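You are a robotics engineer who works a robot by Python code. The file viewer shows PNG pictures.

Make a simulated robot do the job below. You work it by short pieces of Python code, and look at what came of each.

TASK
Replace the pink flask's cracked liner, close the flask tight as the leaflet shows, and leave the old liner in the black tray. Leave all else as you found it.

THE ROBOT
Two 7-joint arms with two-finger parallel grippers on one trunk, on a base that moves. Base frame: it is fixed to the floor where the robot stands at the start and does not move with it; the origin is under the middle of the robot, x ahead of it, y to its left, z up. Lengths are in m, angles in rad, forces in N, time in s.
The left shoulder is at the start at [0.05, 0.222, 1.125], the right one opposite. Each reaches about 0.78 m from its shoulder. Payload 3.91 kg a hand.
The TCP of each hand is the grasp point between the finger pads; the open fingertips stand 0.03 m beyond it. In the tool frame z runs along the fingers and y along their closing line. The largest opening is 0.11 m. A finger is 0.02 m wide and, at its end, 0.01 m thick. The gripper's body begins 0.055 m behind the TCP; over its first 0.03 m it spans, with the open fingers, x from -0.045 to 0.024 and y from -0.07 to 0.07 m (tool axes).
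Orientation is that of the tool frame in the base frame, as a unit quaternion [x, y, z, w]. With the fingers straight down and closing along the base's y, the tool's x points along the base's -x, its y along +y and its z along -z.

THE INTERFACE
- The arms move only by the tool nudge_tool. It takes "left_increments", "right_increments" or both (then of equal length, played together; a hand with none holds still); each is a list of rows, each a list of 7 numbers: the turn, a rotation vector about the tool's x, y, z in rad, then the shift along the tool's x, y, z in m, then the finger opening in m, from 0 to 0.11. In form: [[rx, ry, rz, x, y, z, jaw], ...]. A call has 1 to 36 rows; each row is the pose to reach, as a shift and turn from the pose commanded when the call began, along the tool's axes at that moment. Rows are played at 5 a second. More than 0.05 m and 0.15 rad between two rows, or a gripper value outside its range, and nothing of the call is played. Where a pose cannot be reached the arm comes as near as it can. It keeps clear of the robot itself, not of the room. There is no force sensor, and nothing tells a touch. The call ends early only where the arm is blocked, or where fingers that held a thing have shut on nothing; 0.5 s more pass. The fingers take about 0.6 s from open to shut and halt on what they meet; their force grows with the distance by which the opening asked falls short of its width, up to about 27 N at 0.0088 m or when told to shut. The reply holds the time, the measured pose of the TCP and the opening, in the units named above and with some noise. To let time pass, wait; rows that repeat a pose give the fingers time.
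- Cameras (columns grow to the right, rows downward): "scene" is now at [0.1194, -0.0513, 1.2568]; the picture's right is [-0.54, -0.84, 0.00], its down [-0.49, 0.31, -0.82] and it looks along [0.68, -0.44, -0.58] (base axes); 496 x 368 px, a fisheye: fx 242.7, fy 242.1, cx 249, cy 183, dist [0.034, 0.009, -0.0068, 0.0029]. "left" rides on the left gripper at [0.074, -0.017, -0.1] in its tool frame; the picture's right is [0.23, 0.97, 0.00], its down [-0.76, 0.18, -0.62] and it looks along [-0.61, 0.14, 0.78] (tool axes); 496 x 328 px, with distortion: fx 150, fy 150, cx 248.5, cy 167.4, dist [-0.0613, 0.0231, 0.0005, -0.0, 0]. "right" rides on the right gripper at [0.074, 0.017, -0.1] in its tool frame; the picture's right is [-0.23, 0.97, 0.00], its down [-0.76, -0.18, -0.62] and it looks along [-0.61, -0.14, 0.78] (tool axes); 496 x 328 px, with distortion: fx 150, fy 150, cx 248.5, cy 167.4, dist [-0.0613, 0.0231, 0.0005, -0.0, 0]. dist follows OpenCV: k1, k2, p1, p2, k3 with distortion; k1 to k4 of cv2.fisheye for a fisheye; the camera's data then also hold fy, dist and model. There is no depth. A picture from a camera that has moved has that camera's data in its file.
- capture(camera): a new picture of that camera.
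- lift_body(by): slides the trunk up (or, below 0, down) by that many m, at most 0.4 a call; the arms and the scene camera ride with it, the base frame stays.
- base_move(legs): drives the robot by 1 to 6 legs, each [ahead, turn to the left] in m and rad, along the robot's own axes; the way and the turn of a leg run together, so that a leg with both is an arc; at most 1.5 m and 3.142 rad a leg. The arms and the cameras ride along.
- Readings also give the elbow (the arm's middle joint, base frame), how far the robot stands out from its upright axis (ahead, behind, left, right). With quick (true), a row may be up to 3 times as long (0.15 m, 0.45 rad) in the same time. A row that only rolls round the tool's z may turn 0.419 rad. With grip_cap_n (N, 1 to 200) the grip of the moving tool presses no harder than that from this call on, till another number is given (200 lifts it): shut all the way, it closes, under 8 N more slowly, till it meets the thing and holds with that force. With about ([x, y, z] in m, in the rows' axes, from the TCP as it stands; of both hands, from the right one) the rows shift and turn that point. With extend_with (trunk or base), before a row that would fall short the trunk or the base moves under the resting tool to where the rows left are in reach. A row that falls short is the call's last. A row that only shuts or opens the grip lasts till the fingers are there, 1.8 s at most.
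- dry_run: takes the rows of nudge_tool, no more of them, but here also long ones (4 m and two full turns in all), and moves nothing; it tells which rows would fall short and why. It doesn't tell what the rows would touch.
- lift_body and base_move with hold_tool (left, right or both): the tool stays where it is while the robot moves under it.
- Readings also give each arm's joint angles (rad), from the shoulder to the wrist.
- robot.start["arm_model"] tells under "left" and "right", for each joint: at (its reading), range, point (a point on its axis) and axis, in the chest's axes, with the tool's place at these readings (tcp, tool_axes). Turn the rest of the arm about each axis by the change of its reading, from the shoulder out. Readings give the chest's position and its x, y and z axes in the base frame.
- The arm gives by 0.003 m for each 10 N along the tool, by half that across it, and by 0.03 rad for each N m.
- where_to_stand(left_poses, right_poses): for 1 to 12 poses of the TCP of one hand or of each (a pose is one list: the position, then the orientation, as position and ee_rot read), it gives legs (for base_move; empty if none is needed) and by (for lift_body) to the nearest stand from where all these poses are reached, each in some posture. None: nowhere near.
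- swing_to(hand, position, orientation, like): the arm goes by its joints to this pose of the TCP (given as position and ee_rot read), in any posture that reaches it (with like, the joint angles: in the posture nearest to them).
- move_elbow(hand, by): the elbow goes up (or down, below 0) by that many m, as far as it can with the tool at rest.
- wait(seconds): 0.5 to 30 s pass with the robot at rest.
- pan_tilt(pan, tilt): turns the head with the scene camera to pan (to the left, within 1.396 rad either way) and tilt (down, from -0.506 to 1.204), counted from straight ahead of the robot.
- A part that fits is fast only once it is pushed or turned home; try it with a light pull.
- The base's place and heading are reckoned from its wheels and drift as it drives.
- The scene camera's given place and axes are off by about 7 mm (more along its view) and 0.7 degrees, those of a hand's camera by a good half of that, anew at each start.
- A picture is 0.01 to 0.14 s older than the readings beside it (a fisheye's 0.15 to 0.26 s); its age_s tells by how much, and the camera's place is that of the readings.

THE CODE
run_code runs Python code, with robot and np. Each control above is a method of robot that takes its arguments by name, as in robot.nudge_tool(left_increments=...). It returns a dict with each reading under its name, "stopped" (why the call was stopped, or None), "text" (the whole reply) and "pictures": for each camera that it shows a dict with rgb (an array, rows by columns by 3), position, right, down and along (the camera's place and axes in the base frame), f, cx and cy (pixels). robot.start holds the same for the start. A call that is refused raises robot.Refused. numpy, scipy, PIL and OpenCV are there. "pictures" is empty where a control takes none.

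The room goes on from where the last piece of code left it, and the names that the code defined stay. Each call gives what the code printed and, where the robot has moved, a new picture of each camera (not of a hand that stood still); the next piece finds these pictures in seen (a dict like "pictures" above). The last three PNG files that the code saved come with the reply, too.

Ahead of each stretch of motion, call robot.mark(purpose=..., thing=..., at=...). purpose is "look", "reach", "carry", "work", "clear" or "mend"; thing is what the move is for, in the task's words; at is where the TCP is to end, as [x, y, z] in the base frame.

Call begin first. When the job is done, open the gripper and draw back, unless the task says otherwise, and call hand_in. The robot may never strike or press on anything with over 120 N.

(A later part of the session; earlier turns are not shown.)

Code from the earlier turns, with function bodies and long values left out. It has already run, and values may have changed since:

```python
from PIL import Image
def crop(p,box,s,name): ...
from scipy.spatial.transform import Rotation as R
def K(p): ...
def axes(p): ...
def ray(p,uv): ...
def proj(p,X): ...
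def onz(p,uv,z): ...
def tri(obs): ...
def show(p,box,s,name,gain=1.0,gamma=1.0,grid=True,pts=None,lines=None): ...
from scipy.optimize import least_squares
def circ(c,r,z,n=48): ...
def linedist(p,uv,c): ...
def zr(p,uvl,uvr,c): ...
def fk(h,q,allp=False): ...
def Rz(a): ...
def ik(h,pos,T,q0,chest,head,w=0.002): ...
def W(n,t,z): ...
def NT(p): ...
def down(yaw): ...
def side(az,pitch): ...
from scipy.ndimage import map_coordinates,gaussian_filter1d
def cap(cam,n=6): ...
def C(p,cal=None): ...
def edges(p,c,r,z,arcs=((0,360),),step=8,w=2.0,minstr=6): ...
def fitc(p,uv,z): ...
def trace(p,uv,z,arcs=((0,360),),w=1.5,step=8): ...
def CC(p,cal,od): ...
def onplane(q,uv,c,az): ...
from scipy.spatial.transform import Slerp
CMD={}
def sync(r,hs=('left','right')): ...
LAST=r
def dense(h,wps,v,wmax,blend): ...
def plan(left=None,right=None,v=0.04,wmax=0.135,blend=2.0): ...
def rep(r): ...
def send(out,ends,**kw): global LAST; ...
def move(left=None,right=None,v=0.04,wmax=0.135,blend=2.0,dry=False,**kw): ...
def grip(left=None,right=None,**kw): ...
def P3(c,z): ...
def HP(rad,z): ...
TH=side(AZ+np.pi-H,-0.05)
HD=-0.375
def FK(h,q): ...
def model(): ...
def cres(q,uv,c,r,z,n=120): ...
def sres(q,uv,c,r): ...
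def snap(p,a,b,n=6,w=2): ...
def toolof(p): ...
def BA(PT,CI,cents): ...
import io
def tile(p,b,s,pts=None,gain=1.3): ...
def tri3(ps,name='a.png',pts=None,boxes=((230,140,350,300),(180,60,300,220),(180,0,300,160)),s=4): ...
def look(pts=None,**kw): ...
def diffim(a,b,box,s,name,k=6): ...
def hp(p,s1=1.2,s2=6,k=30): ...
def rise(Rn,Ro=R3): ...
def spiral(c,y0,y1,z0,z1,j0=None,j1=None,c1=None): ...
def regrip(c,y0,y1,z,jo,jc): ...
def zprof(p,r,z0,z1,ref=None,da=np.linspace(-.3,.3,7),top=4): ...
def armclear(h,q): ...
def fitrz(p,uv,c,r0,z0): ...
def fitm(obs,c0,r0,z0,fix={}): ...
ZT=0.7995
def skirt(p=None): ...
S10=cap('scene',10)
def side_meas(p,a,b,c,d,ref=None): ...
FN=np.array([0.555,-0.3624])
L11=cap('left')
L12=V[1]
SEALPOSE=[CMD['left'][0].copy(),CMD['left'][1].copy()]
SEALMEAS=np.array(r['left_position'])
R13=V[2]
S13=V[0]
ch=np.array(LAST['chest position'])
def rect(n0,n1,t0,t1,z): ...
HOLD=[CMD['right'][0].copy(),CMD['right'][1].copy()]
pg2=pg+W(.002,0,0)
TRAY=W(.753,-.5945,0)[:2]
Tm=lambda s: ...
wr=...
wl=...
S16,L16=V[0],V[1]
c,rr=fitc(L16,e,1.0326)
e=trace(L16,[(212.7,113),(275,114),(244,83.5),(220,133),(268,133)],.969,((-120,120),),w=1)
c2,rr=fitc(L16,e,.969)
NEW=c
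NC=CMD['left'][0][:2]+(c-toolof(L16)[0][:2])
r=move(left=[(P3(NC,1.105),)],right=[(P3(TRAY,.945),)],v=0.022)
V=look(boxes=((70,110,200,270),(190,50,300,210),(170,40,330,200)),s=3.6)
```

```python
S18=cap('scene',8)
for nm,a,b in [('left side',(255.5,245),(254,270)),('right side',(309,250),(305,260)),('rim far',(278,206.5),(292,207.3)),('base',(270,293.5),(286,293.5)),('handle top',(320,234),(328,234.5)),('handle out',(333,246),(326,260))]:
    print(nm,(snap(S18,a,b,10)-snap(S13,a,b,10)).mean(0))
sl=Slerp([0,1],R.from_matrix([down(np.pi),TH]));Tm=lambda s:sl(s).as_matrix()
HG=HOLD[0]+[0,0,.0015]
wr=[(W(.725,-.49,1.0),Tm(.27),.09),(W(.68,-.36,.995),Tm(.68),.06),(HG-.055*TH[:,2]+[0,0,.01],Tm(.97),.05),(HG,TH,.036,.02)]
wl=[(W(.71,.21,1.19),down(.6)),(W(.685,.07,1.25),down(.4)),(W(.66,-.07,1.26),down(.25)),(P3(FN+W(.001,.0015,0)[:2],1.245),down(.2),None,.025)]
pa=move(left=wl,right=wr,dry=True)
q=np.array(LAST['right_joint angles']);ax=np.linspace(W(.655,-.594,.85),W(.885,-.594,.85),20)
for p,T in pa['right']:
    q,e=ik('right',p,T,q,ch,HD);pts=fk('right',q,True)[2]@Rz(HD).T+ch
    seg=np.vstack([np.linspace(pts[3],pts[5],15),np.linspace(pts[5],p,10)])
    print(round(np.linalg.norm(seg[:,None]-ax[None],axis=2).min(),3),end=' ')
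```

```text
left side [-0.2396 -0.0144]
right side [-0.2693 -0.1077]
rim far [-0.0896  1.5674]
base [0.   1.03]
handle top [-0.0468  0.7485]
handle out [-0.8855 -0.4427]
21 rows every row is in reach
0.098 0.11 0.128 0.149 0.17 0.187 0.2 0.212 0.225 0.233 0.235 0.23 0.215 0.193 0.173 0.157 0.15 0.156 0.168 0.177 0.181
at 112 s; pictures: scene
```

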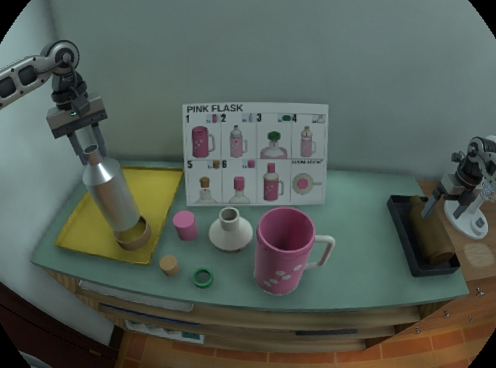

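```python
r=move(left=wl,right=wr)
r=grip(right=0.0,grip_cap_n=200)
V=look(np.vstack([circ(FN,.0533,.9904)]),boxes=((235,70,355,280),(190,50,300,210),(170,0,305,160)),s=4)
R19=V[2];S19=V[0];L19=V[1]
```

```text
t 116.3 stopped None chest [ 0.1942 -0.1827  1.2249]
  left [ 0.5575 -0.3635  1.2456] NT [ 0.6489 -0.1477  1.2456] err mm [ 1.7 -1.7  0.6] rot [0.001 0.002 0.008] w 0.0356 q [ 2.14  0.1  -1.62  1.33 -1.01  1.71 -1.65]
  right [ 0.528  -0.4534  0.9462] NT [ 0.6524 -0.2423  0.9462] err mm [0.3 1.5 0.7] rot [ 0.001 -0.    -0.004] w 0.0374 q [ 0.37  0.67 -0.63  1.37 -0.7   1.31 -1.79]
t 117.0 stopped None chest [ 0.1943 -0.1828  1.2249]
  left [ 0.5575 -0.3635  1.2454] NT [ 0.6489 -0.1477  1.2454] err mm [ 1.7 -1.7  0.4] rot [0.001 0.002 0.006] w 0.0356 q [ 2.14  0.1  -1.62  1.34 -1.01  1.71 -1.65]
  right [ 0.5278 -0.4538  0.9462] NT [ 0.6524 -0.2427  0.9462] err mm [0.2 1.  0.7] rot [-0.001 -0.003  0.002] w 0.0139 q [ 0.38  0.67 -0.63  1.36 -0.7   1.32 -1.79]
at 117 s; pictures: scene, right, left, a.png
```

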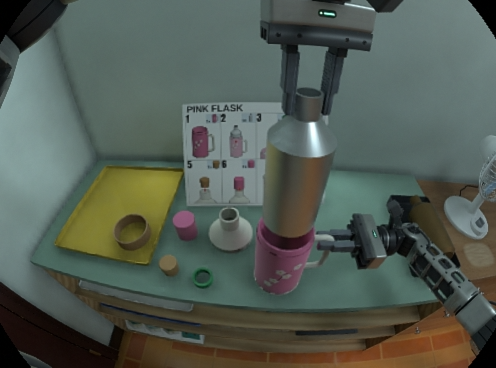

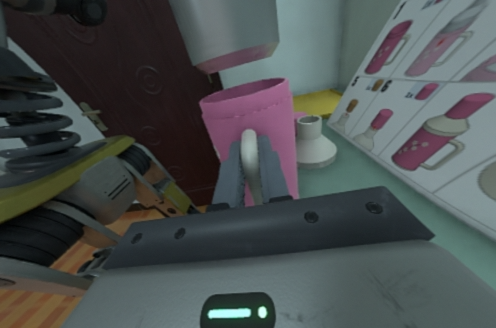

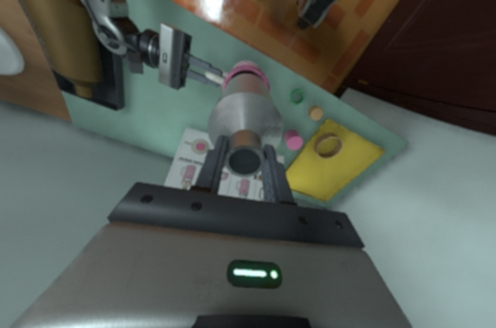

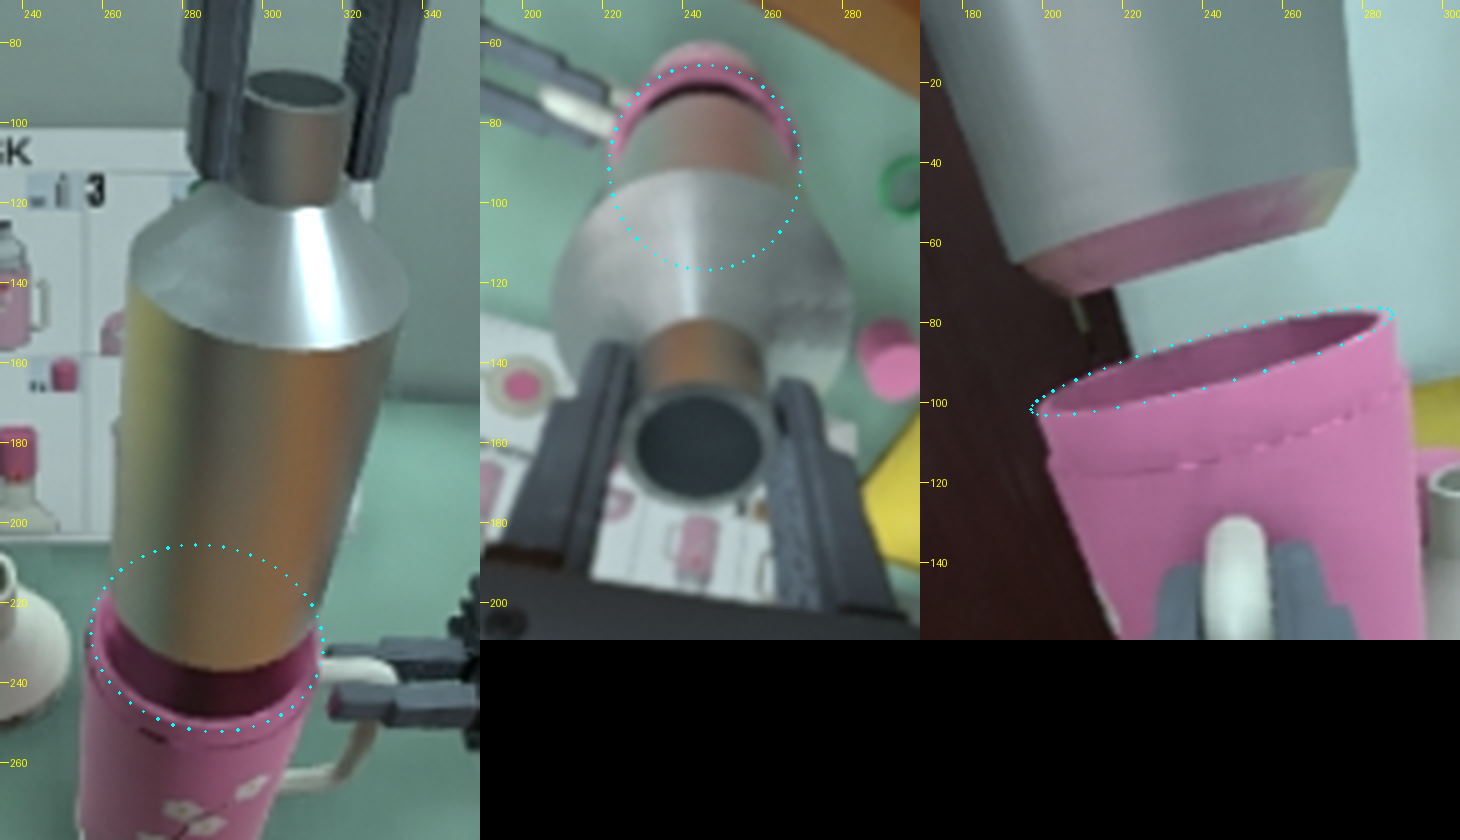

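```python
print('R liner',side_meas(R19,(180,33),(191,61),(276,12),(278.3,37)),'rim',side_meas(R19,(199.7,104),(202,112),(288.3,82),(289.3,90)),zprof(R19,.053,.98,1.0),zprof(R19,.036,1.0,1.03))
print('S liner',side_meas(S19,(262.7,195),(262,215),(317,203),(312.5,220),ref=S19),'S liner top',side_meas(S19,(265.5,145),(264.5,165),(334,152),(328,168),ref=S19),'shell',side_meas(S19,(255.5,240),(254.3,262),(309,250),(305,260),ref=S19))
```

```text
R liner (np.float64(-0.0009), np.float64(0.0462)) rim (np.float64(-0.0022), np.float64(0.0529)) [(0.9909, 44), (0.9994, 37)] [(1.014, 53), (1.0245, 28)]
S liner (np.float64(-0.0007), np.float64(0.0455)) S liner top (np.float64(-0.0011), np.float64(0.0459)) shell (np.float64(0.0008), np.float64(0.0556))
at 117 s; pictures: none, as the robot has not moved
```

```python
FC=FN+W(-.0002,.0002,0)[:2]
r=move(left=[(P3(FC,1.205),None,None,.014),(P3(FC,1.06),None,None,.025),(P3(FC,1.0365),None,None,.006)])
V=look(np.vstack([circ(FN,.018,1.0362),circ(FN,.0533,.9904)]))
R20=V[2]
tri3((R13,R20),'b.png',boxes=((195,25,295,115),)*2,s=7)
```

```text
t 120.2 stopped None chest [ 0.1945 -0.1831  1.225 ]
  left [ 0.5559 -0.3631  1.04  ] NT [ 0.6473 -0.1479  1.04  ] err mm [ 1.3 -0.5  3.5] rot [0.001 0.002 0.008] w 0.0356 q [ 1.84  0.11 -1.87  1.6  -1.3   1.31 -1.51]
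  right [ 0.5262 -0.4539  0.9466] NT [ 0.6509 -0.2433  0.9466] err mm [-1.2  0.4  1.1] rot [-0.001 -0.003  0.002] w 0.0139 q [ 0.38  0.67 -0.63  1.36 -0.7   1.32 -1.79]
at 120 s; pictures: scene, left, a.png, b.png
```

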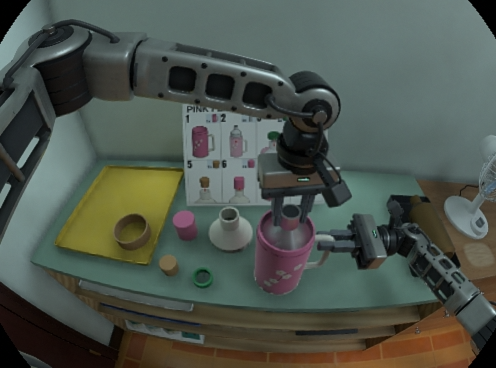

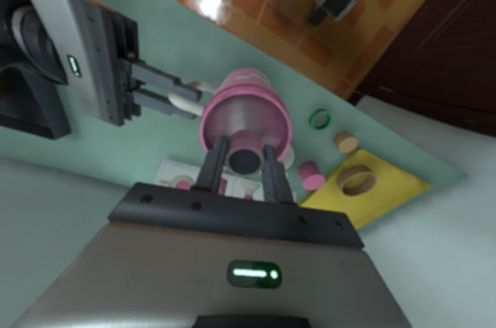

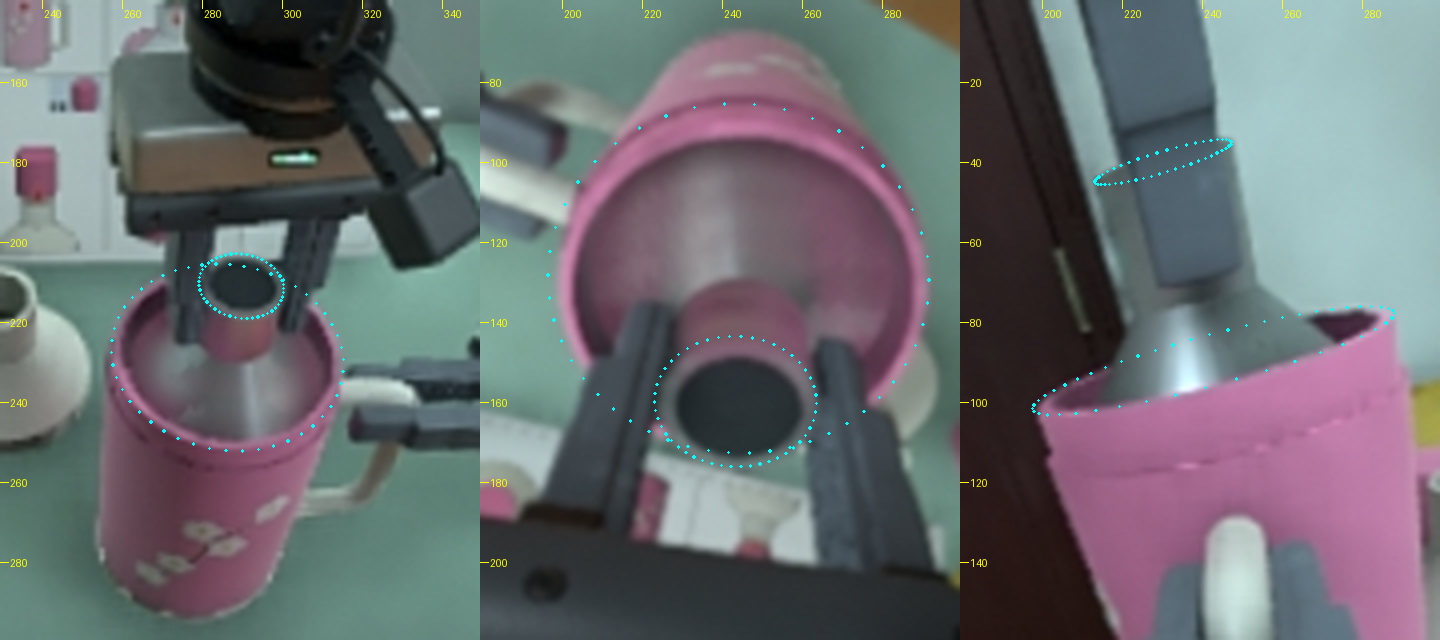

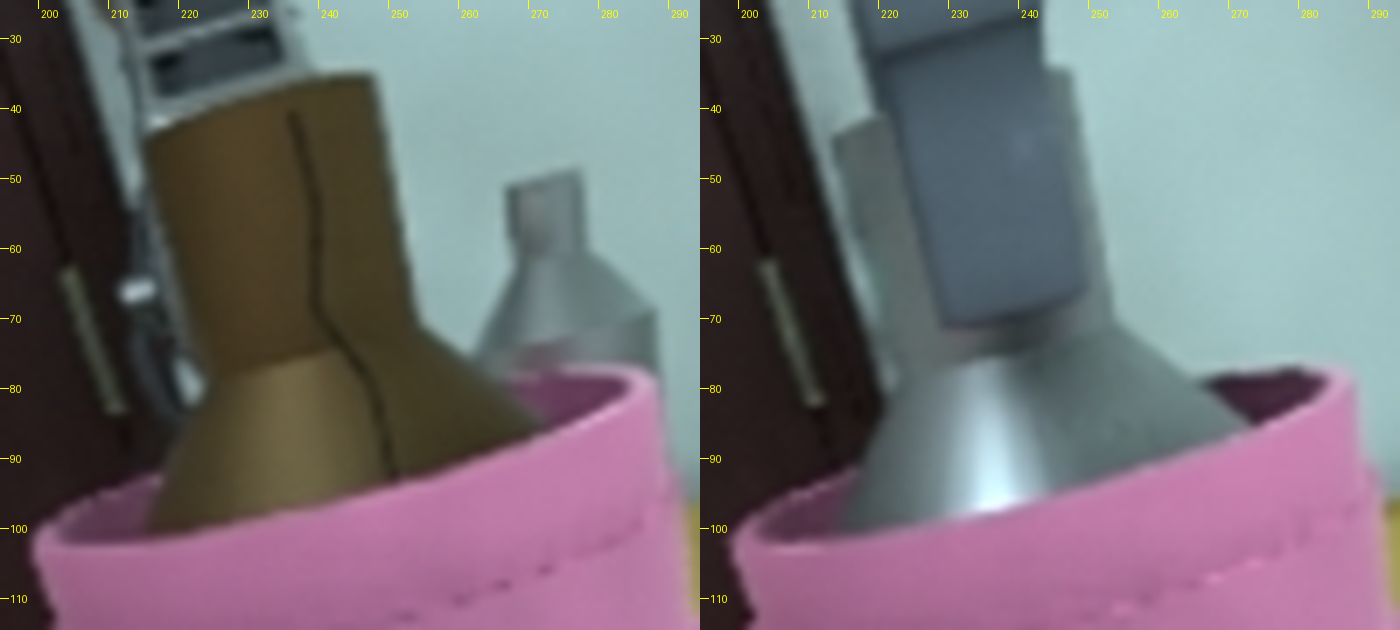

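```python
R20=cap('right',12)
for p in (R13,R20):
    print('neck',side_meas(p,(214.7,47),(217.5,56),(248.2,38),(252,62)),'rim',side_meas(p,(199.7,104),(202,112),(288.3,82),(289.3,90)),'body',side_meas(p,(205,125),(212,145),(292.5,105),(294,135)),zprof(p,.053,.985,.995),zprof(p,.0175,1.03,1.045,da=np.array([-.95,-1.05,-1.15])))
    print(snap(p,(256,72.7),(261,76),8).mean(0),snap(p,(240,129.5),(241,129.5),2).mean(0),snap(p,(246,128.7),(251,128.7),6).mean(0))
```

```text
neck (np.float64(-0.0018), np.float64(0.0181)) rim (np.float64(-0.0019), np.float64(0.053)) body (np.float64(-0.0021), np.float64(0.0556)) [(0.9904, 57)] [(1.0366, 82), (1.0386, 27), (1.0427, 5), (1.0444, 12)]
[258.8374  73.8388] [240.5 131.1] [248.5    129.3833]
neck (np.float64(-0.0024), np.float64(0.0181)) rim (np.float64(-0.0021), np.float64(0.0528)) body (np.float64(-0.002), np.float64(0.0557)) [(0.9911, 18)] [(1.0373, 50)]
[258.7685  73.9431] [240.5 130.9] [248.5  128.85]
at 120 s; pictures: none, as the robot has not moved
```

```python
robot.mark(purpose='clear',thing="new liner",at=P3(FN,1.095).tolist())
grip(left=0.06)
R21=cap('right');print(zprof(R21,.053,.985,.995),zprof(R21,.0175,1.03,1.045,da=np.array([-.95,-1.05,-1.15])))
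robot.mark(purpose='reach',thing="green seal ring",at=SEALMEAS.tolist())
SC=SEALPOSE[0][:2]+W(.0008,-.0004,0)[:2]
wp=[(P3(FC,1.095),None,None,.03),(W(.638,-.085,1.10),down(.3)),(W(.62,.015,1.03),down(.5),.07),(P3(SC,.91),),(P3(SC,.85),None,None,.03),(P3(SC,.8325),None,None,.012)]
r=move(left=wp)
V=look(circ(SEALMEAS[:2],.0248,ZT+.0164),boxes=((150,190,310,310),(190,80,300,200),(190,10,300,130)))
def intool(p,uv,dz,arcs=((0,360),),w=1.5):
    o,T=toolof(p);z=o[2]-dz;e=trace(p,uv,z,arcs,w=w);c,rr=fitc(p,e,z);d=P3(c,z)-o
    return (T.T@d).round(4),NT(d).round(4),round(rr,4)
for p in (L12,V[1]): print(intool(p,[(244,122.7),(230,126.5),(222,137),(259,128),(267,140)],.032,((-75,75),),w=2.5))
```

```text
t 120.8 stopped None chest [ 0.1946 -0.1832  1.2249]
  left [ 0.5557 -0.3637  1.0378] NT [ 0.6473 -0.1485  1.0378] err mm [ 1.3 -1.2  1.3] rot [ 0.001  0.002 -0.   ] w 0.0596 q [ 1.84  0.11 -1.87  1.6  -1.3   1.31 -1.52]
  right [ 0.5263 -0.4538  0.9466] NT [ 0.651  -0.2432  0.9466] err mm [-1.2  0.5  1.1] rot [-0.001 -0.003  0.002] w 0.0139 q [ 0.38  0.67 -0.63  1.36 -0.7   1.32 -1.79]
[(0.9911, 20)] [(1.0373, 50)]
t 124.5 stopped None chest [ 0.1946 -0.1831  1.2255]
  left [ 0.5901 -0.1859  0.8326] NT [0.618  0.0302 0.8326] err mm [0.2 0.6 0.1] rot [-0.002 -0.001  0.   ] w 0.07 q [ 1.49  0.56 -2.19  1.84 -1.85  0.96 -1.23]
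  right [ 0.5262 -0.4539  0.9466] NT [ 0.6509 -0.2433  0.9466] err mm [-1.2  0.4  1.1] rot [-0.    -0.001  0.005] w 0.0139 q [ 0.38  0.67 -0.63  1.36 -0.7   1.32 -1.79]
(array([0.001 , 0.0004, 0.032 ]), array([-0.0005, -0.0011, -0.032 ]), np.float64(0.0249))
(array([ 0.0041, -0.0001,  0.032 ]), array([-0.0036, -0.0021, -0.032 ]), np.float64(0.0232))
at 124 s; pictures: scene, left, a.png
```

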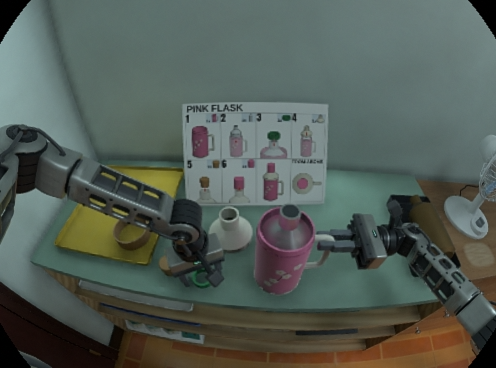

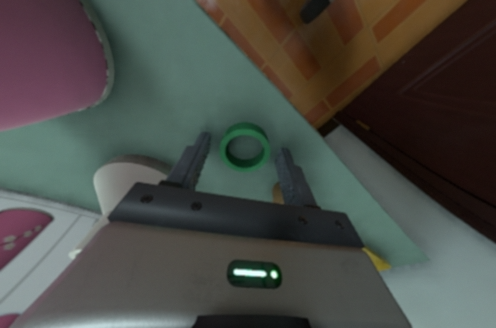

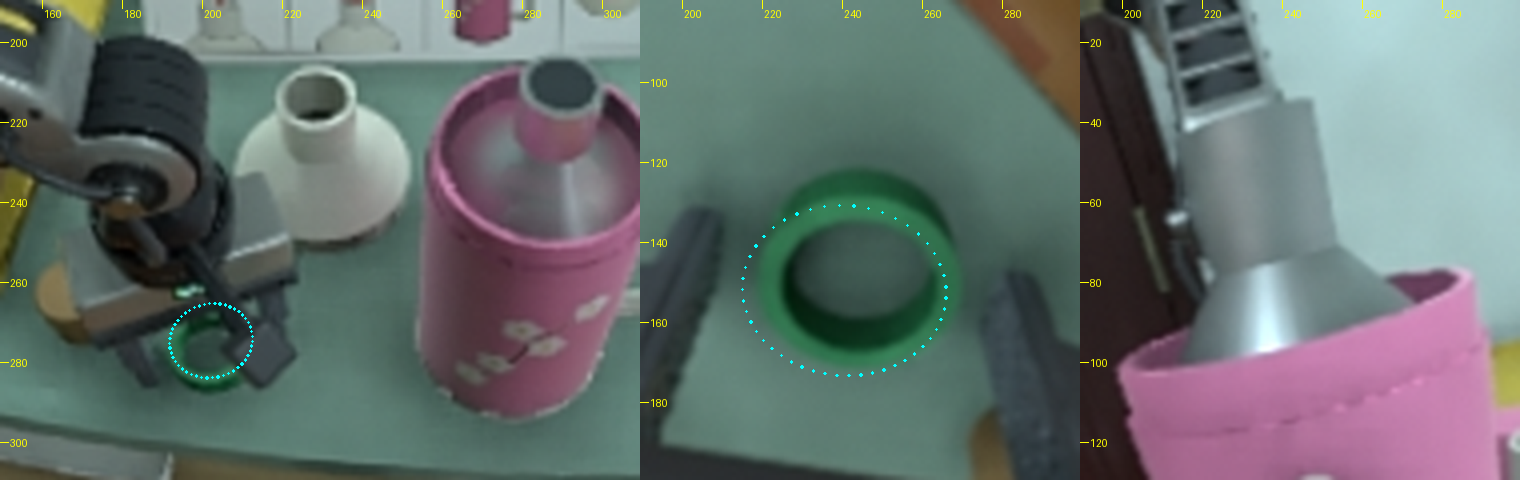

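```python
r=grip(left=0.038,grip_cap_n=200)
robot.mark(purpose='carry',thing="green seal ring",at=P3(FN,1.038).tolist())
FC=FN+W(0,0,0)[:2]
wp=[(P3(SC,.90),),(W(.62,.02,1.02),down(.7)),(W(.635,-.06,1.10),down(1.15)),(P3(FC,1.10),down(1.6)),(P3(FC,1.081),down(1.6),None,.012)]
r=move(left=wp)
V=look(boxes=((260,170,320,250),(210,105,280,185),(195,5,270,85)),s=7)
```

```text
t 125.0 stopped None chest [ 0.1946 -0.1832  1.2254]
  left [ 0.5901 -0.1859  0.8323] NT [0.618  0.0302 0.8323] err mm [ 0.2  0.6 -0.2] rot [0. 0. 0.] w 0.048 q [ 1.49  0.56 -2.19  1.84 -1.85  0.96 -1.23]
  right [ 0.5262 -0.4539  0.9466] NT [ 0.6509 -0.2433  0.9466] err mm [-1.2  0.4  1.1] rot [-0.    -0.001  0.005] w 0.0139 q [ 0.38  0.67 -0.63  1.36 -0.7   1.32 -1.79]
t 128.4 stopped None chest [ 0.1932 -0.1834  1.2267]
  left [ 0.5562 -0.3653  1.0804] NT [ 0.6483 -0.1498  1.0804] err mm [ 2.1 -2.3 -0.6] rot [ 0.004 -0.001  0.001] w 0.048 q [ 1.97  0.11 -1.89  1.59 -1.17  1.32 -0.16]
  right [ 0.5263 -0.4537  0.9466] NT [ 0.6509 -0.2431  0.9466] err mm [-1.2  0.6  1.1] rot [-0.    -0.001  0.005] w 0.0139 q [ 0.38  0.67 -0.63  1.36 -0.7   1.32 -1.79]
at 128 s; pictures: scene, left, a.png
```

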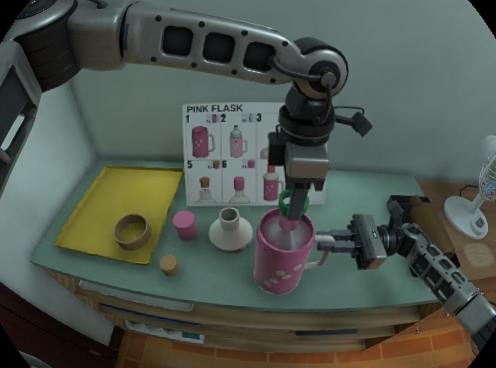

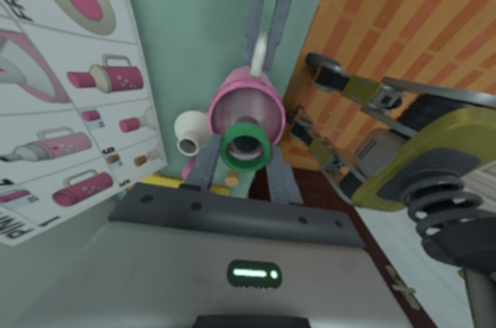

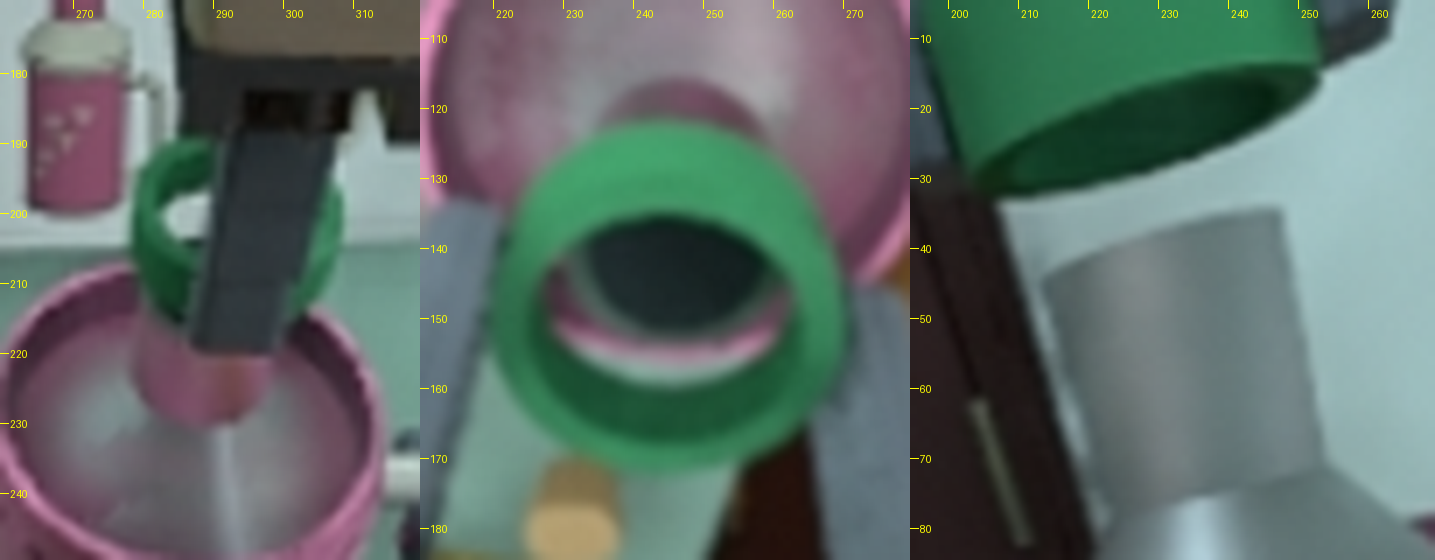

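```python
S22,L22,R22=cap('scene',12),cap('left',8),cap('right',10)
print('R seal',side_meas(R22,(196.5,14),(201.5,27),(251.3,2),(252.8,13)),'neck',side_meas(R22,(214.7,47),(220.5,68),(248.2,38),(252,62)),zprof(R22,.0248,1.04,1.055))
eS=np.vstack([snap(S22,(278.5,199),(278.2,205),5,1.5),snap(S22,(308.7,200),(307.8,207),5,1.5)])
print('S seal',side_meas(S22,(278.6,200),(278.2,205),(308.7,201),(307.8,207),ref=S22),'neck',side_meas(S22,(278.7,215),(278.4,220),(299.3,218),(298.4,223),ref=S22))
print('S rim',side_meas(S22,(257.3,226),(256.7,231),(314.3,228),(313.6,234),ref=S22))
print('ref S10 seal',side_meas(S10,(274.7,217),(274.3,222),(303.7,218),(302.7,224),ref=S10),'rim',side_meas(S10,(257.3,226),(256.7,231),(314.7,228),(314,234),ref=S10))
tri3((S22,S10),boxes=((252,185,320,255),)*2,s=10)
o,T=toolof(L22)
print('ring top inner',intool(L22,[(245,135.2),(226.3,150),(244,168),(264.3,151)],.018,w=1))
print('ring top outer',intool(L22,[(219.8,150),(244,171.7),(270.3,151),(228,166),(262,166)],.018,((110,250),),w=1))
print('mouth',intool(L22,[(246,152.3),(233.2,142),(237,148.7),(255,149),(259.3,142)],o[2]-1.0365,((100,260),),w=1))
print('neck base',intool(L22,[(246.5,115.6),(237,119.5),(256,119.5),(259,124),(234.7,123)],o[2]-1.0058,((-60,60),),w=1))
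```

```text
R seal (np.float64(-0.0011), np.float64(0.0262)) neck (np.float64(-0.0022), np.float64(0.0181)) [(1.0413, 104), (1.0487, 43)]
S seal (np.float64(0.0037), np.float64(0.0241)) neck (np.float64(0.0022), np.float64(0.0169))
S rim (np.float64(-0.0019), np.float64(0.0498))
ref S10 seal (np.float64(0.0018), np.float64(0.0249)) rim (np.float64(-0.0013), np.float64(0.0502))
ring top inner (array([0.0013, 0.0006, 0.018 ]), array([-0.0006, -0.0012, -0.018 ]), np.float64(0.019))
ring top outer (array([0.0012, 0.0008, 0.018 ]), array([-0.0007, -0.0011, -0.018 ]), np.float64(0.0246))
mouth (array([-0.001 ,  0.0023,  0.0447]), array([-0.0022,  0.0011, -0.0447]), np.float64(0.0141))
neck base (array([0.0008, 0.0019, 0.0754]), array([-0.0017, -0.0006, -0.0754]), np.float64(0.017))
at 128 s; pictures: a.png
```

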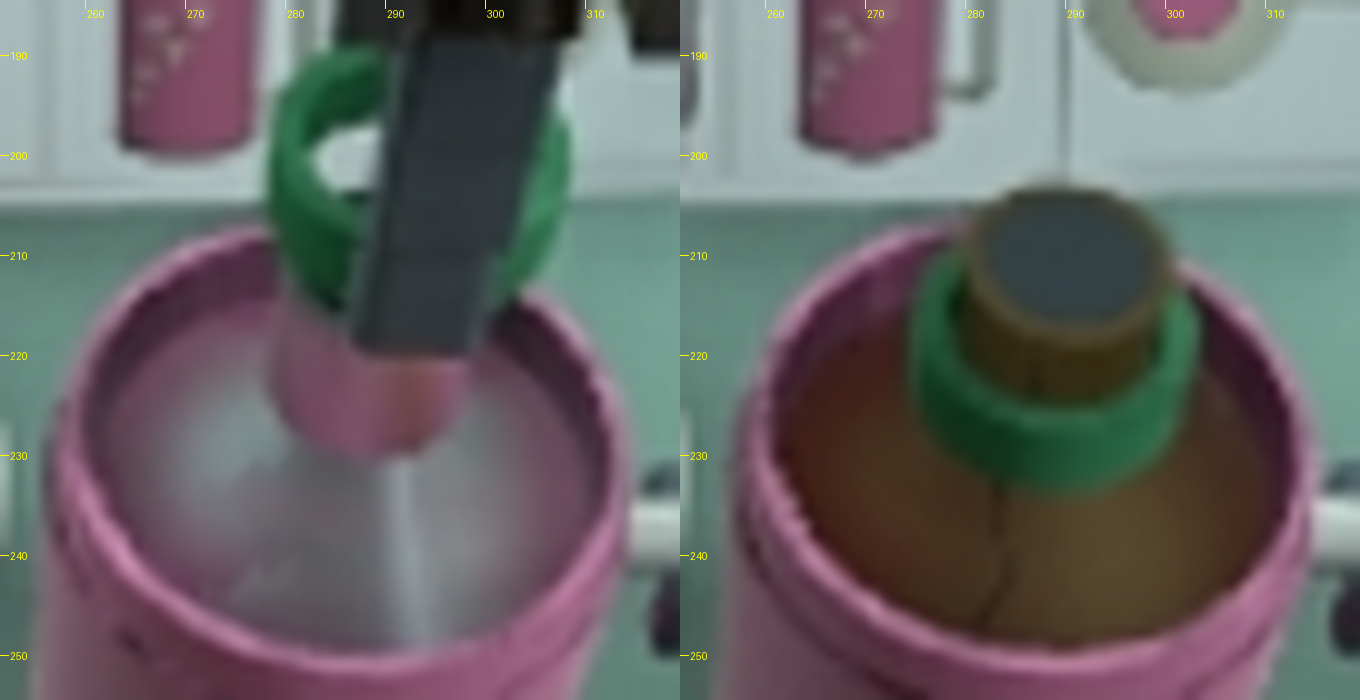

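```python
FC=W(.6457,-.1468,0)[:2]
r=move(left=[(P3(FC,1.073),)],v=.005,blend=1.0)
S23,L23,R23=cap('scene',8),cap('left',8),cap('right',8)
tri3((S23,L23,R23),boxes=((260,170,320,250),(210,105,280,185),(195,5,270,85)),s=7)
print('R seal',side_meas(R23,(199,23),(203.5,35),(251.5,10),(253,21)),'neck',side_meas(R23,(214.7,47),(220.5,68),(248.2,38),(252,62)))
print('S seal',side_meas(S23,(277.3,203),(277,208),(307,204),(306.3,209),ref=S23),'neck',side_meas(S23,(278.6,217),(278.4,221),(299.1,219),(298.4,223),ref=S23))
o,T=toolof(L23)
print('mouth',intool(L23,[(245,156.3),(232,145.5),(236,152.7),(254,153),(258.5,145.5)],o[2]-1.0365,((100,260),),w=2))
```

```text
t 129.1 stopped None chest [ 0.1932 -0.1834  1.2267]
  left [ 0.5563 -0.3614  1.0735] NT [ 0.6471 -0.1461  1.0735] err mm [1.4 0.7 0.5] rot [ 0.005 -0.003 -0.002] w 0.048 q [ 1.96  0.11 -1.9   1.6  -1.18  1.31 -0.15]
  right [ 0.5263 -0.4537  0.9466] NT [ 0.6509 -0.2431  0.9466] err mm [-1.2  0.6  1.1] rot [-0.    -0.001  0.005] w 0.0139 q [ 0.38  0.67 -0.63  1.36 -0.7   1.32 -1.79]
R seal (np.float64(-0.002), np.float64(0.0261)) neck (np.float64(-0.0023), np.float64(0.0182))
S seal (np.float64(0.0021), np.float64(0.0244)) neck (np.float64(0.0008), np.float64(0.0162))
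mouth (array([-0.0022,  0.0022,  0.0368]), array([-0.0022,  0.0023, -0.0368]), np.float64(0.0137))
at 129 s; pictures: scene, left, a.png
```

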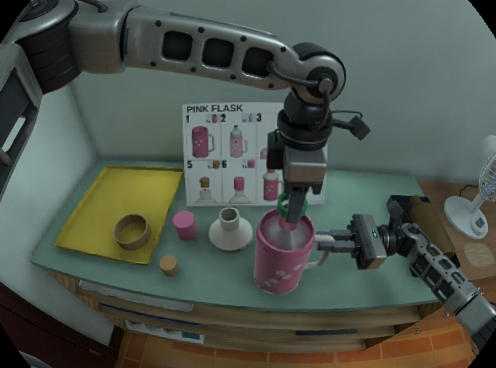

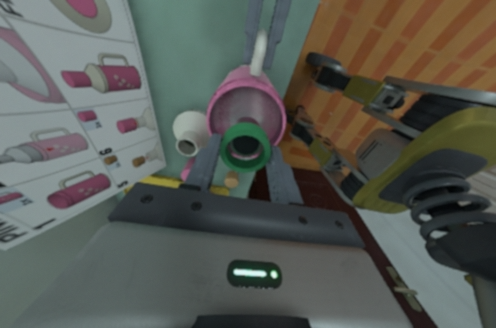

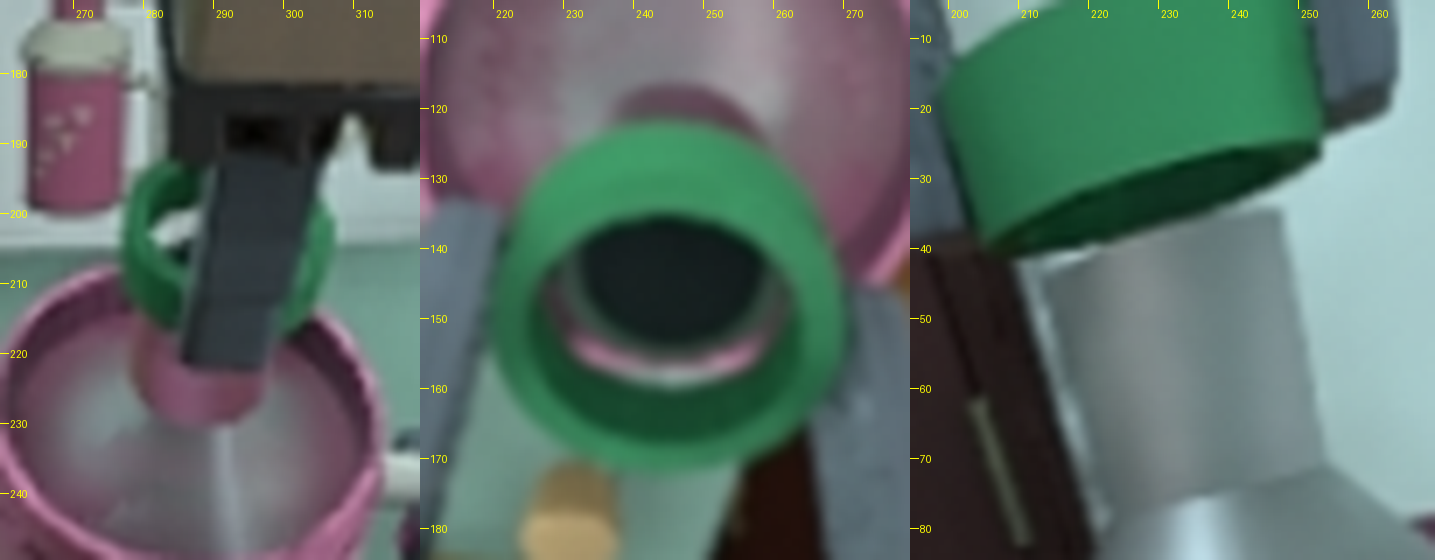

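```python
robot.mark(purpose='work',thing="green seal ring",at=P3(FN,1.037).tolist())
r=move(left=[(P3(FC,1.062),)],v=.005,blend=1.0)
if r['left_position'][2]<1.0645:
    r=move(left=[(P3(FC,1.042),None,None,.01),(P3(FC,1.032),None,None,.004)],blend=1.0)
V=look(boxes=((260,180,320,260),(210,105,280,185),(200,20,275,100)),s=7);R24=V[2]
print('seal z',zprof(R24,.0235,1.0,1.03),'neck top',zprof(R24,.0175,1.03,1.045),'rim',zprof(R24,.053,.985,.995))
```

```text
t 130.4 stopped None chest [ 0.1928 -0.1832  1.2268]
  left [ 0.5567 -0.3625  1.0671] NT [ 0.6478 -0.147   1.0671] err mm [ 2.1 -0.2  5.1] rot [-0.002  0.001  0.001] w 0.048 q [ 1.95  0.11 -1.9   1.6  -1.19  1.29 -0.15]
  right [ 0.5262 -0.4537  0.9466] NT [ 0.6508 -0.2432  0.9466] err mm [-1.3  0.6  1.1] rot [-0.003 -0.001  0.002] w 0.0139 q [ 0.38  0.67 -0.63  1.36 -0.7   1.32 -1.79]
seal z [(1.0056, 13), (1.0292, 7)] neck top [(1.0311, 9), (1.0342, 12), (1.0358, 19)] rim [(0.991, 17)]
at 130 s; pictures: scene, left, a.png
```

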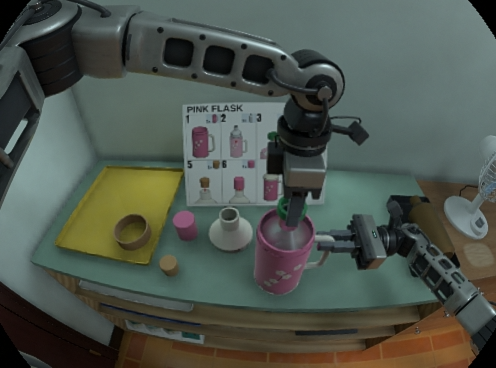

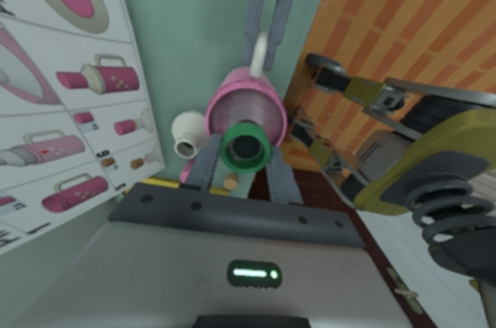

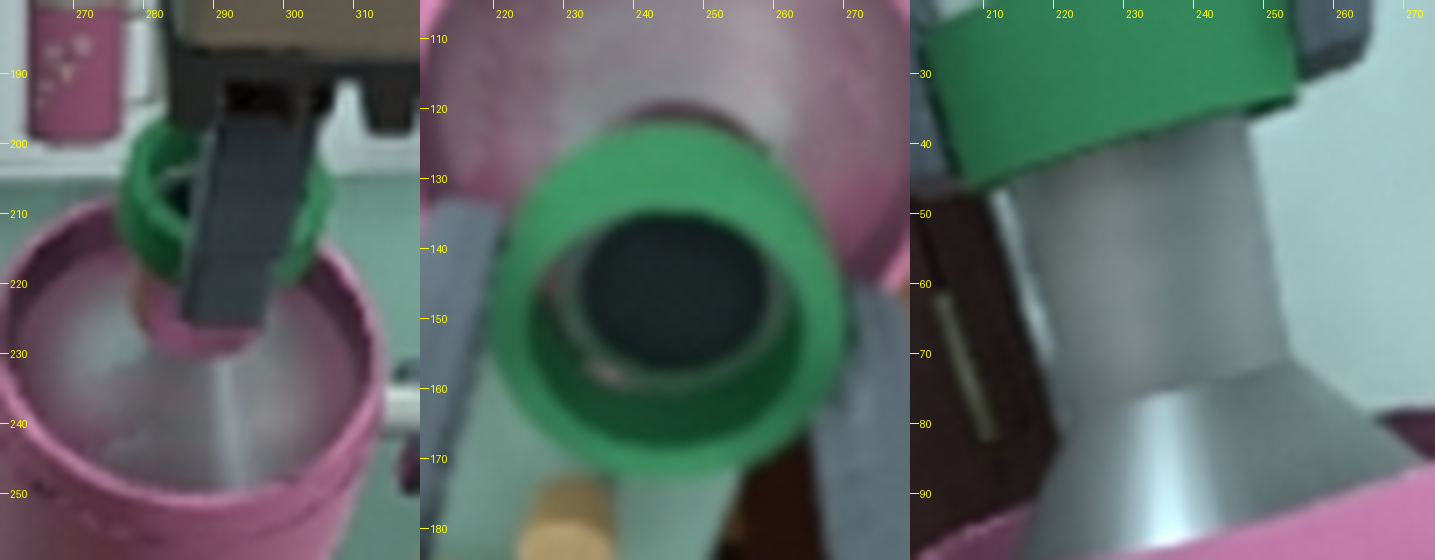

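```python
L24=V[1]
print('mouth',intool(L24,[(245.5,157.3),(232.2,146),(259.5,146),(236,153.7),(255,153.7)],.032,((90,270),),w=.8))
print('R seal',side_meas(R24,(201.3,29),(205.8,42),(252.5,17),(254.3,29)),'neck',side_meas(R24,(215.3,49),(220.5,68),(248.7,41),(252,62)))
FC=W(.6447,-.1478,0)[:2]
r=move(left=[(P3(FC,1.0665),None,None,.004),(P3(FC,1.061),None,None,.003)],blend=1.0)
V=look(boxes=((260,180,320,260),(210,105,280,185),(200,20,275,100)),s=7)
```

```text
mouth (array([0.0003, 0.0017, 0.032 ]), array([-0.0017, -0.0004, -0.032 ]), np.float64(0.0142))
R seal (np.float64(-0.0017), np.float64(0.0262)) neck (np.float64(-0.0024), np.float64(0.0181))
t 131.4 stopped None chest [ 0.1928 -0.183   1.2268]
  left [ 0.5548 -0.3629  1.066 ] NT [ 0.6462 -0.1481  1.066 ] err mm [ 1.5 -0.3  5. ] rot [-0.001 -0.002  0.001] w 0.048 q [ 1.95  0.11 -1.9   1.6  -1.19  1.29 -0.14]
  right [ 0.5261 -0.4537  0.9466] NT [ 0.6508 -0.2432  0.9466] err mm [-1.4  0.5  1.1] rot [-0.002 -0.002  0.003] w 0.0139 q [ 0.38  0.67 -0.63  1.36 -0.7   1.32 -1.79]
at 131 s; pictures: scene, a.png
```

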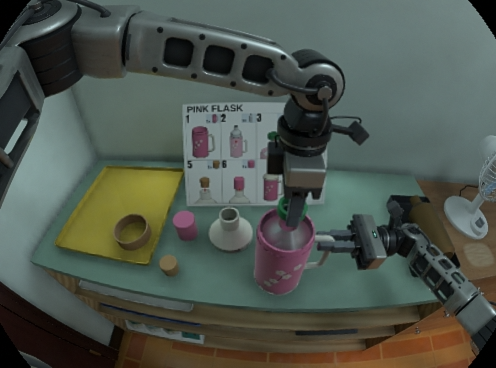

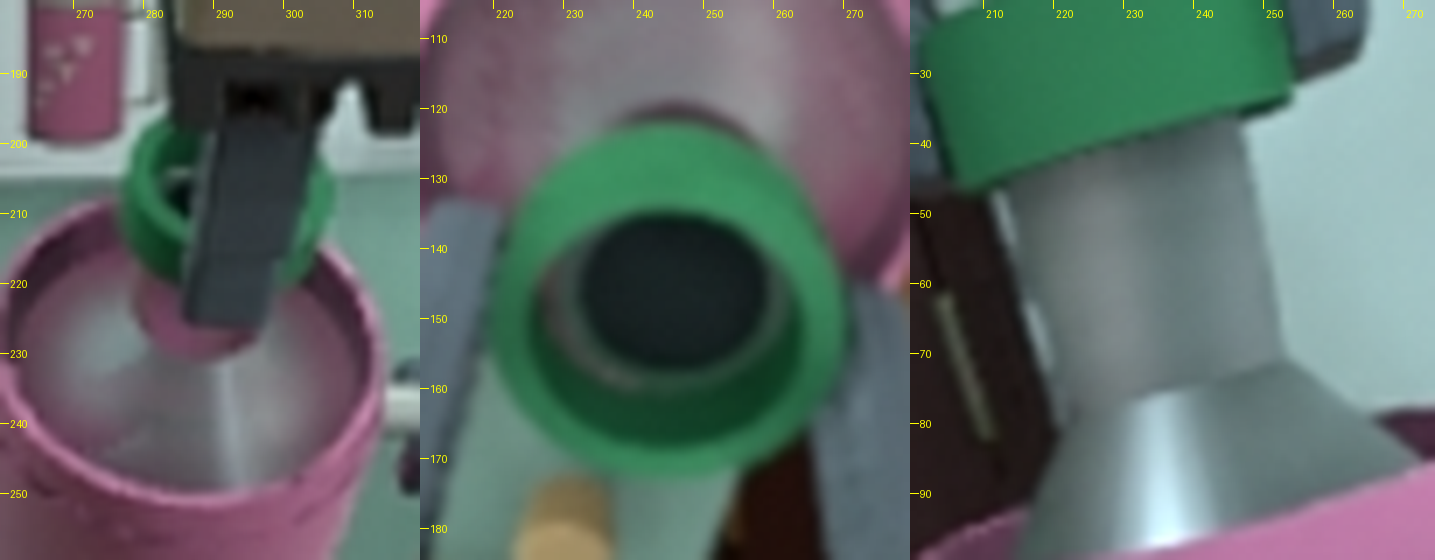

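```python
robot.mark(purpose='mend',thing="green seal ring",at=P3(FN,1.037).tolist())
r=move(left=[(P3(FC,1.071),None,None,.006)],blend=1.0)
S25,L25,R25=cap('scene',8),cap('left',12),cap('right',10)
tri3((L25,R25),boxes=((215,115,275,180),(195,10,265,75)),s=11)
print('R seal',side_meas(R25,(199,25),(203.5,38),(251,12),(252.7,24)),'neck',side_meas(R25,(215.3,49),(220.5,68),(248.5,41),(252,62)),'rim',side_meas(R25,(199.7,104),(202,112),(288.3,82),(289.3,90)))
print('mouth',intool(L25,[(245,155.3),(232,144),(258.5,144),(236,151.7),(254,151.7)],.035,((90,270),),w=1.2))
print('ring bottom inner',intool(L25,[(245,160),(228,149),(262.5,149),(234,156.5),(256,156.5)],.033,((110,250),),w=1))
print('ring top inner',intool(L25,[(245,134.7),(225.7,150),(244,168.3),(264.3,151)],.017,w=1))
print('S seal',side_meas(S25,(277.3,203),(277,208),(307,204),(306.3,209),ref=S25))
```

```text
t 132.3 stopped None chest [ 0.1932 -0.1834  1.2267]
  left [ 0.5533 -0.3624  1.071 ] NT [ 0.6446 -0.1481  1.071 ] err mm [-0.1 -0.3 -0. ] rot [ 0.001 -0.003  0.001] w 0.048 q [ 1.95  0.11 -1.89  1.61 -1.19  1.3  -0.14]
  right [ 0.5263 -0.4537  0.9466] NT [ 0.6509 -0.2431  0.9466] err mm [-1.2  0.6  1.1] rot [ 0.001 -0.     0.002] w 0.0139 q [ 0.38  0.67 -0.63  1.36 -0.7   1.32 -1.79]
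R seal (np.float64(-0.0033), np.float64(0.0256)) neck (np.float64(-0.0022), np.float64(0.0182)) rim (np.float64(-0.0021), np.float64(0.0528))
mouth (array([-0.0003, -0.0002,  0.035 ]), array([ 0.0002,  0.0004, -0.035 ]), np.float64(0.0139))
ring bottom inner (array([0.0005, 0.0006, 0.033 ]), array([-0.0006, -0.0004, -0.033 ]), np.float64(0.0198))
ring top inner (array([0.0019, 0.0005, 0.017 ]), array([-0.0004, -0.0019, -0.017 ]), np.float64(0.0193))
S seal (np.float64(0.002), np.float64(0.0233))
at 132 s; pictures: scene, left, a.png
```

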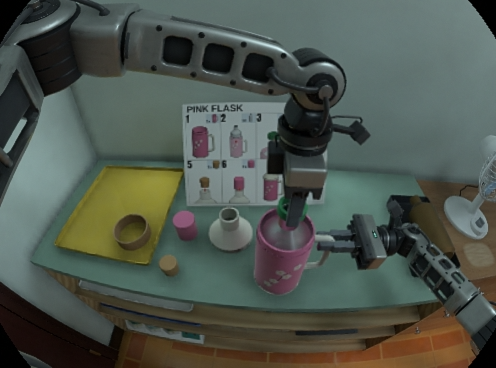

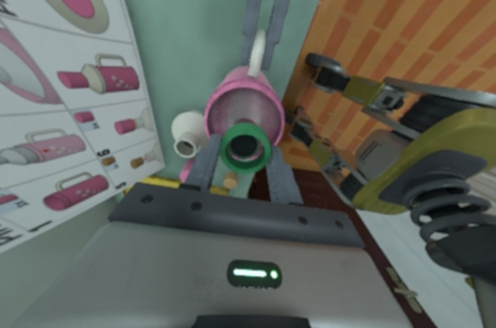

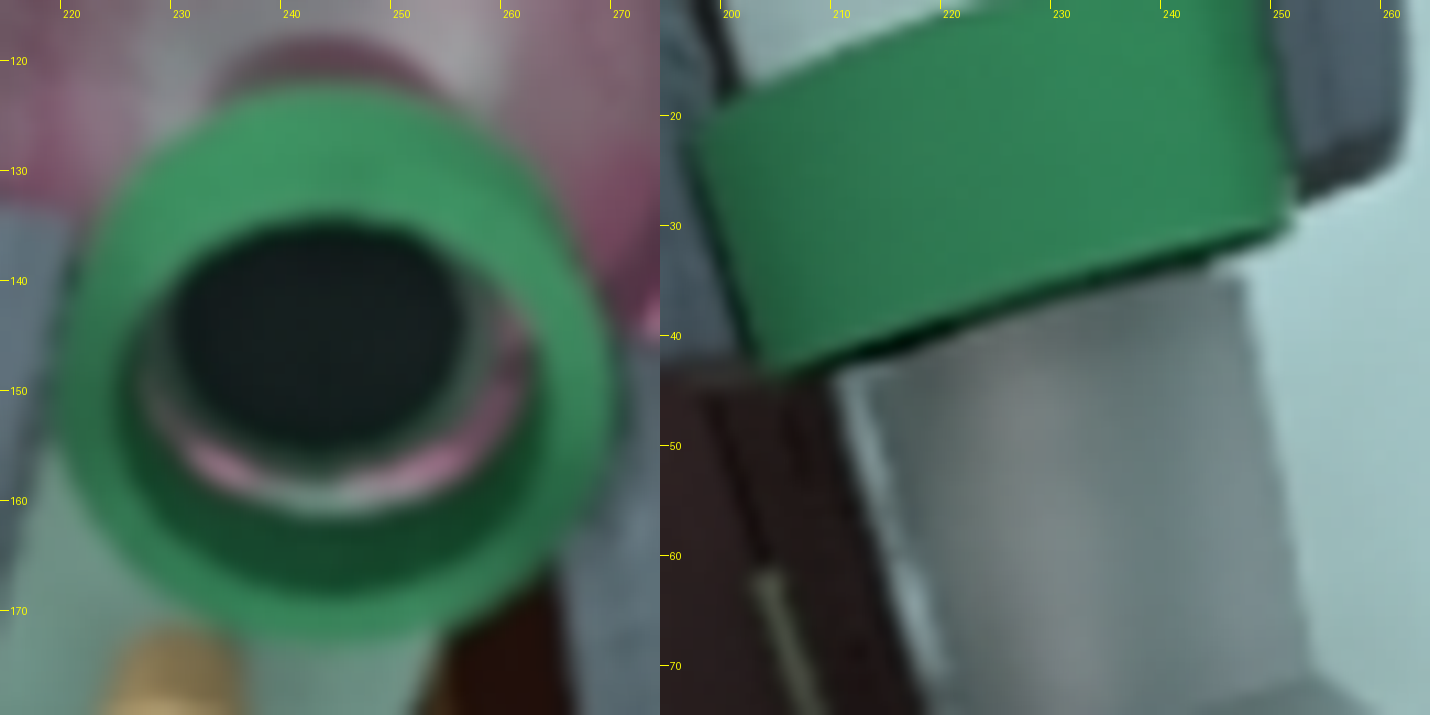

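```python
def toolcam(p):
    o,T=toolof(p);q=C(p);q2=dict(q);q2['position']=T.T@(q['position']-o)
    for k in('right','down','along'):q2[k]=T.T@q[k]
    return q2
def circ3(c,M,r,dz,a): return c+(M@np.c_[r*np.cos(a),r*np.sin(a),np.full(len(a),dz)].T).T
def snappts(p,uv,nr,w):
    out=[]
    for a,n in zip(uv,nr):
        s=np.arange(-w-.5,w+.51,.1);xy=a+s[:,None]*n
        v=np.stack([map_coordinates(p['rgb'][...,k],xy[:,::-1].T,order=1) for k in range(3)],1)
        g=np.linalg.norm(gaussian_filter1d(v,4,axis=0,order=1,mode='nearest'),axis=1);out.append(xy[np.argmax(g)])
    return np.array(out)
def fitrev(p,q,x0,arcs,free=(0,1,2,3,4),ws=(1.8,1.2,.8)):
    x=np.array(x0,float);free=list(free)
    def pts(x,d=0):
        M=R.from_rotvec([x[3],x[4],0]).as_matrix()
        return proj(q,np.vstack([circ3(x[:3],M,r,dz,np.radians(np.arange(a,b,8.))+d) for r,dz,a,b in arcs]))
    for w in ws:
        uv=pts(x);t=pts(x,.01)-uv;t/=np.linalg.norm(t,axis=1,keepdims=True);nr=np.c_[t[:,1],-t[:,0]];e=snappts(p,uv,nr,w)
        def f(y):
            z=x.copy();z[free]=y;return ((pts(z)-e)*nr).sum(1)
        s=least_squares(f,x[free],loss='soft_l1',f_scale=.2,x_scale=np.array([.001,.001,.001,.05,.05])[free]);x[free]=s.x
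    return x,round(float(np.sqrt((s.fun**2).mean())),2),pts(x)
RING=[(.0192,-.016,0,360),(.0247,-.016,110,250),(.0247,0,-60,60),(.0192,0,125,235)]
ims=[]
for nm,p,x0,zm in [('L22',L22,[.001,.0006,.034,0,0],.044),('L23',L23,[.001,.0006,.034,0,0],.0365),('L24',L24,[.0005,.0006,.034,0,-.05],.032),('L25',L25,[.0003,.0006,.034,0,-.09],.035)]:
    q=toolcam(p);x,e,uv=fitrev(p,q,x0,RING);m,e2,uv2=fitrev(p,q,[0,.001 if nm!='L25' else 0,zm,0,0],[(.0141,0,70,290)],free=(0,1))
    print(nm,'ring bottom',x,e,'mouth',m[:3],e2,NT(toolof(p)[0]))
    buf=io.BytesIO();buf.name='x.bmp';show(p,(215,115,275,180),6,buf,1.3,pts=np.vstack([uv,uv2]));buf.seek(0);ims.append(Image.open(buf).copy())
im=Image.new('RGB',(360*4,390));[im.paste(i,(360*k,0)) for k,i in enumerate(ims)];im.save('a.png')
q=toolcam(L11);print('L11',fitrev(L11,q,[.001,.0006,.032,0,0],[(.0247,0,-60,60),(.0247,-.016,-120,120),(.0192,-.016,-50,50)],free=(0,1,2))[:2],fitrev(L11,q,[.001,.0006,-.0008,0,0],[(.0141,0,0,360)],free=(0,1),ws=(3,1.5,.8))[:2])
```

```text
L22 ring bottom [ 0.001   0.0006  0.0343 -0.0034 -0.0037] 0.23 mouth [-0.0006  0.0023  0.044 ] 0.34 [ 0.6482 -0.1484  1.0812]
L23 ring bottom [ 0.0009  0.0007  0.0343 -0.0117 -0.0068] 0.25 mouth [-0.0017  0.0015  0.0365] 0.44 [ 0.6461 -0.146   1.0733]
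L24 ring bottom [ 0.0004  0.0008  0.034  -0.0194 -0.0477] 0.31 mouth [0.0001 0.0017 0.032 ] 0.14 [ 0.6463 -0.1463  1.0669]
L25 ring bottom [ 0.0002  0.0008  0.0338 -0.0122 -0.0806] 0.29 mouth [-0.0031 -0.0003  0.035 ] 0.37 [ 0.6445 -0.1481  1.0708]
L11 (array([ 0.0047, -0.0003,  0.0236,  0.    ,  0.    ]), 0.44) (array([ 0.0014,  0.0005, -0.0008,  0.    ,  0.    ]), 0.4)
at 132 s; pictures: a.png
```

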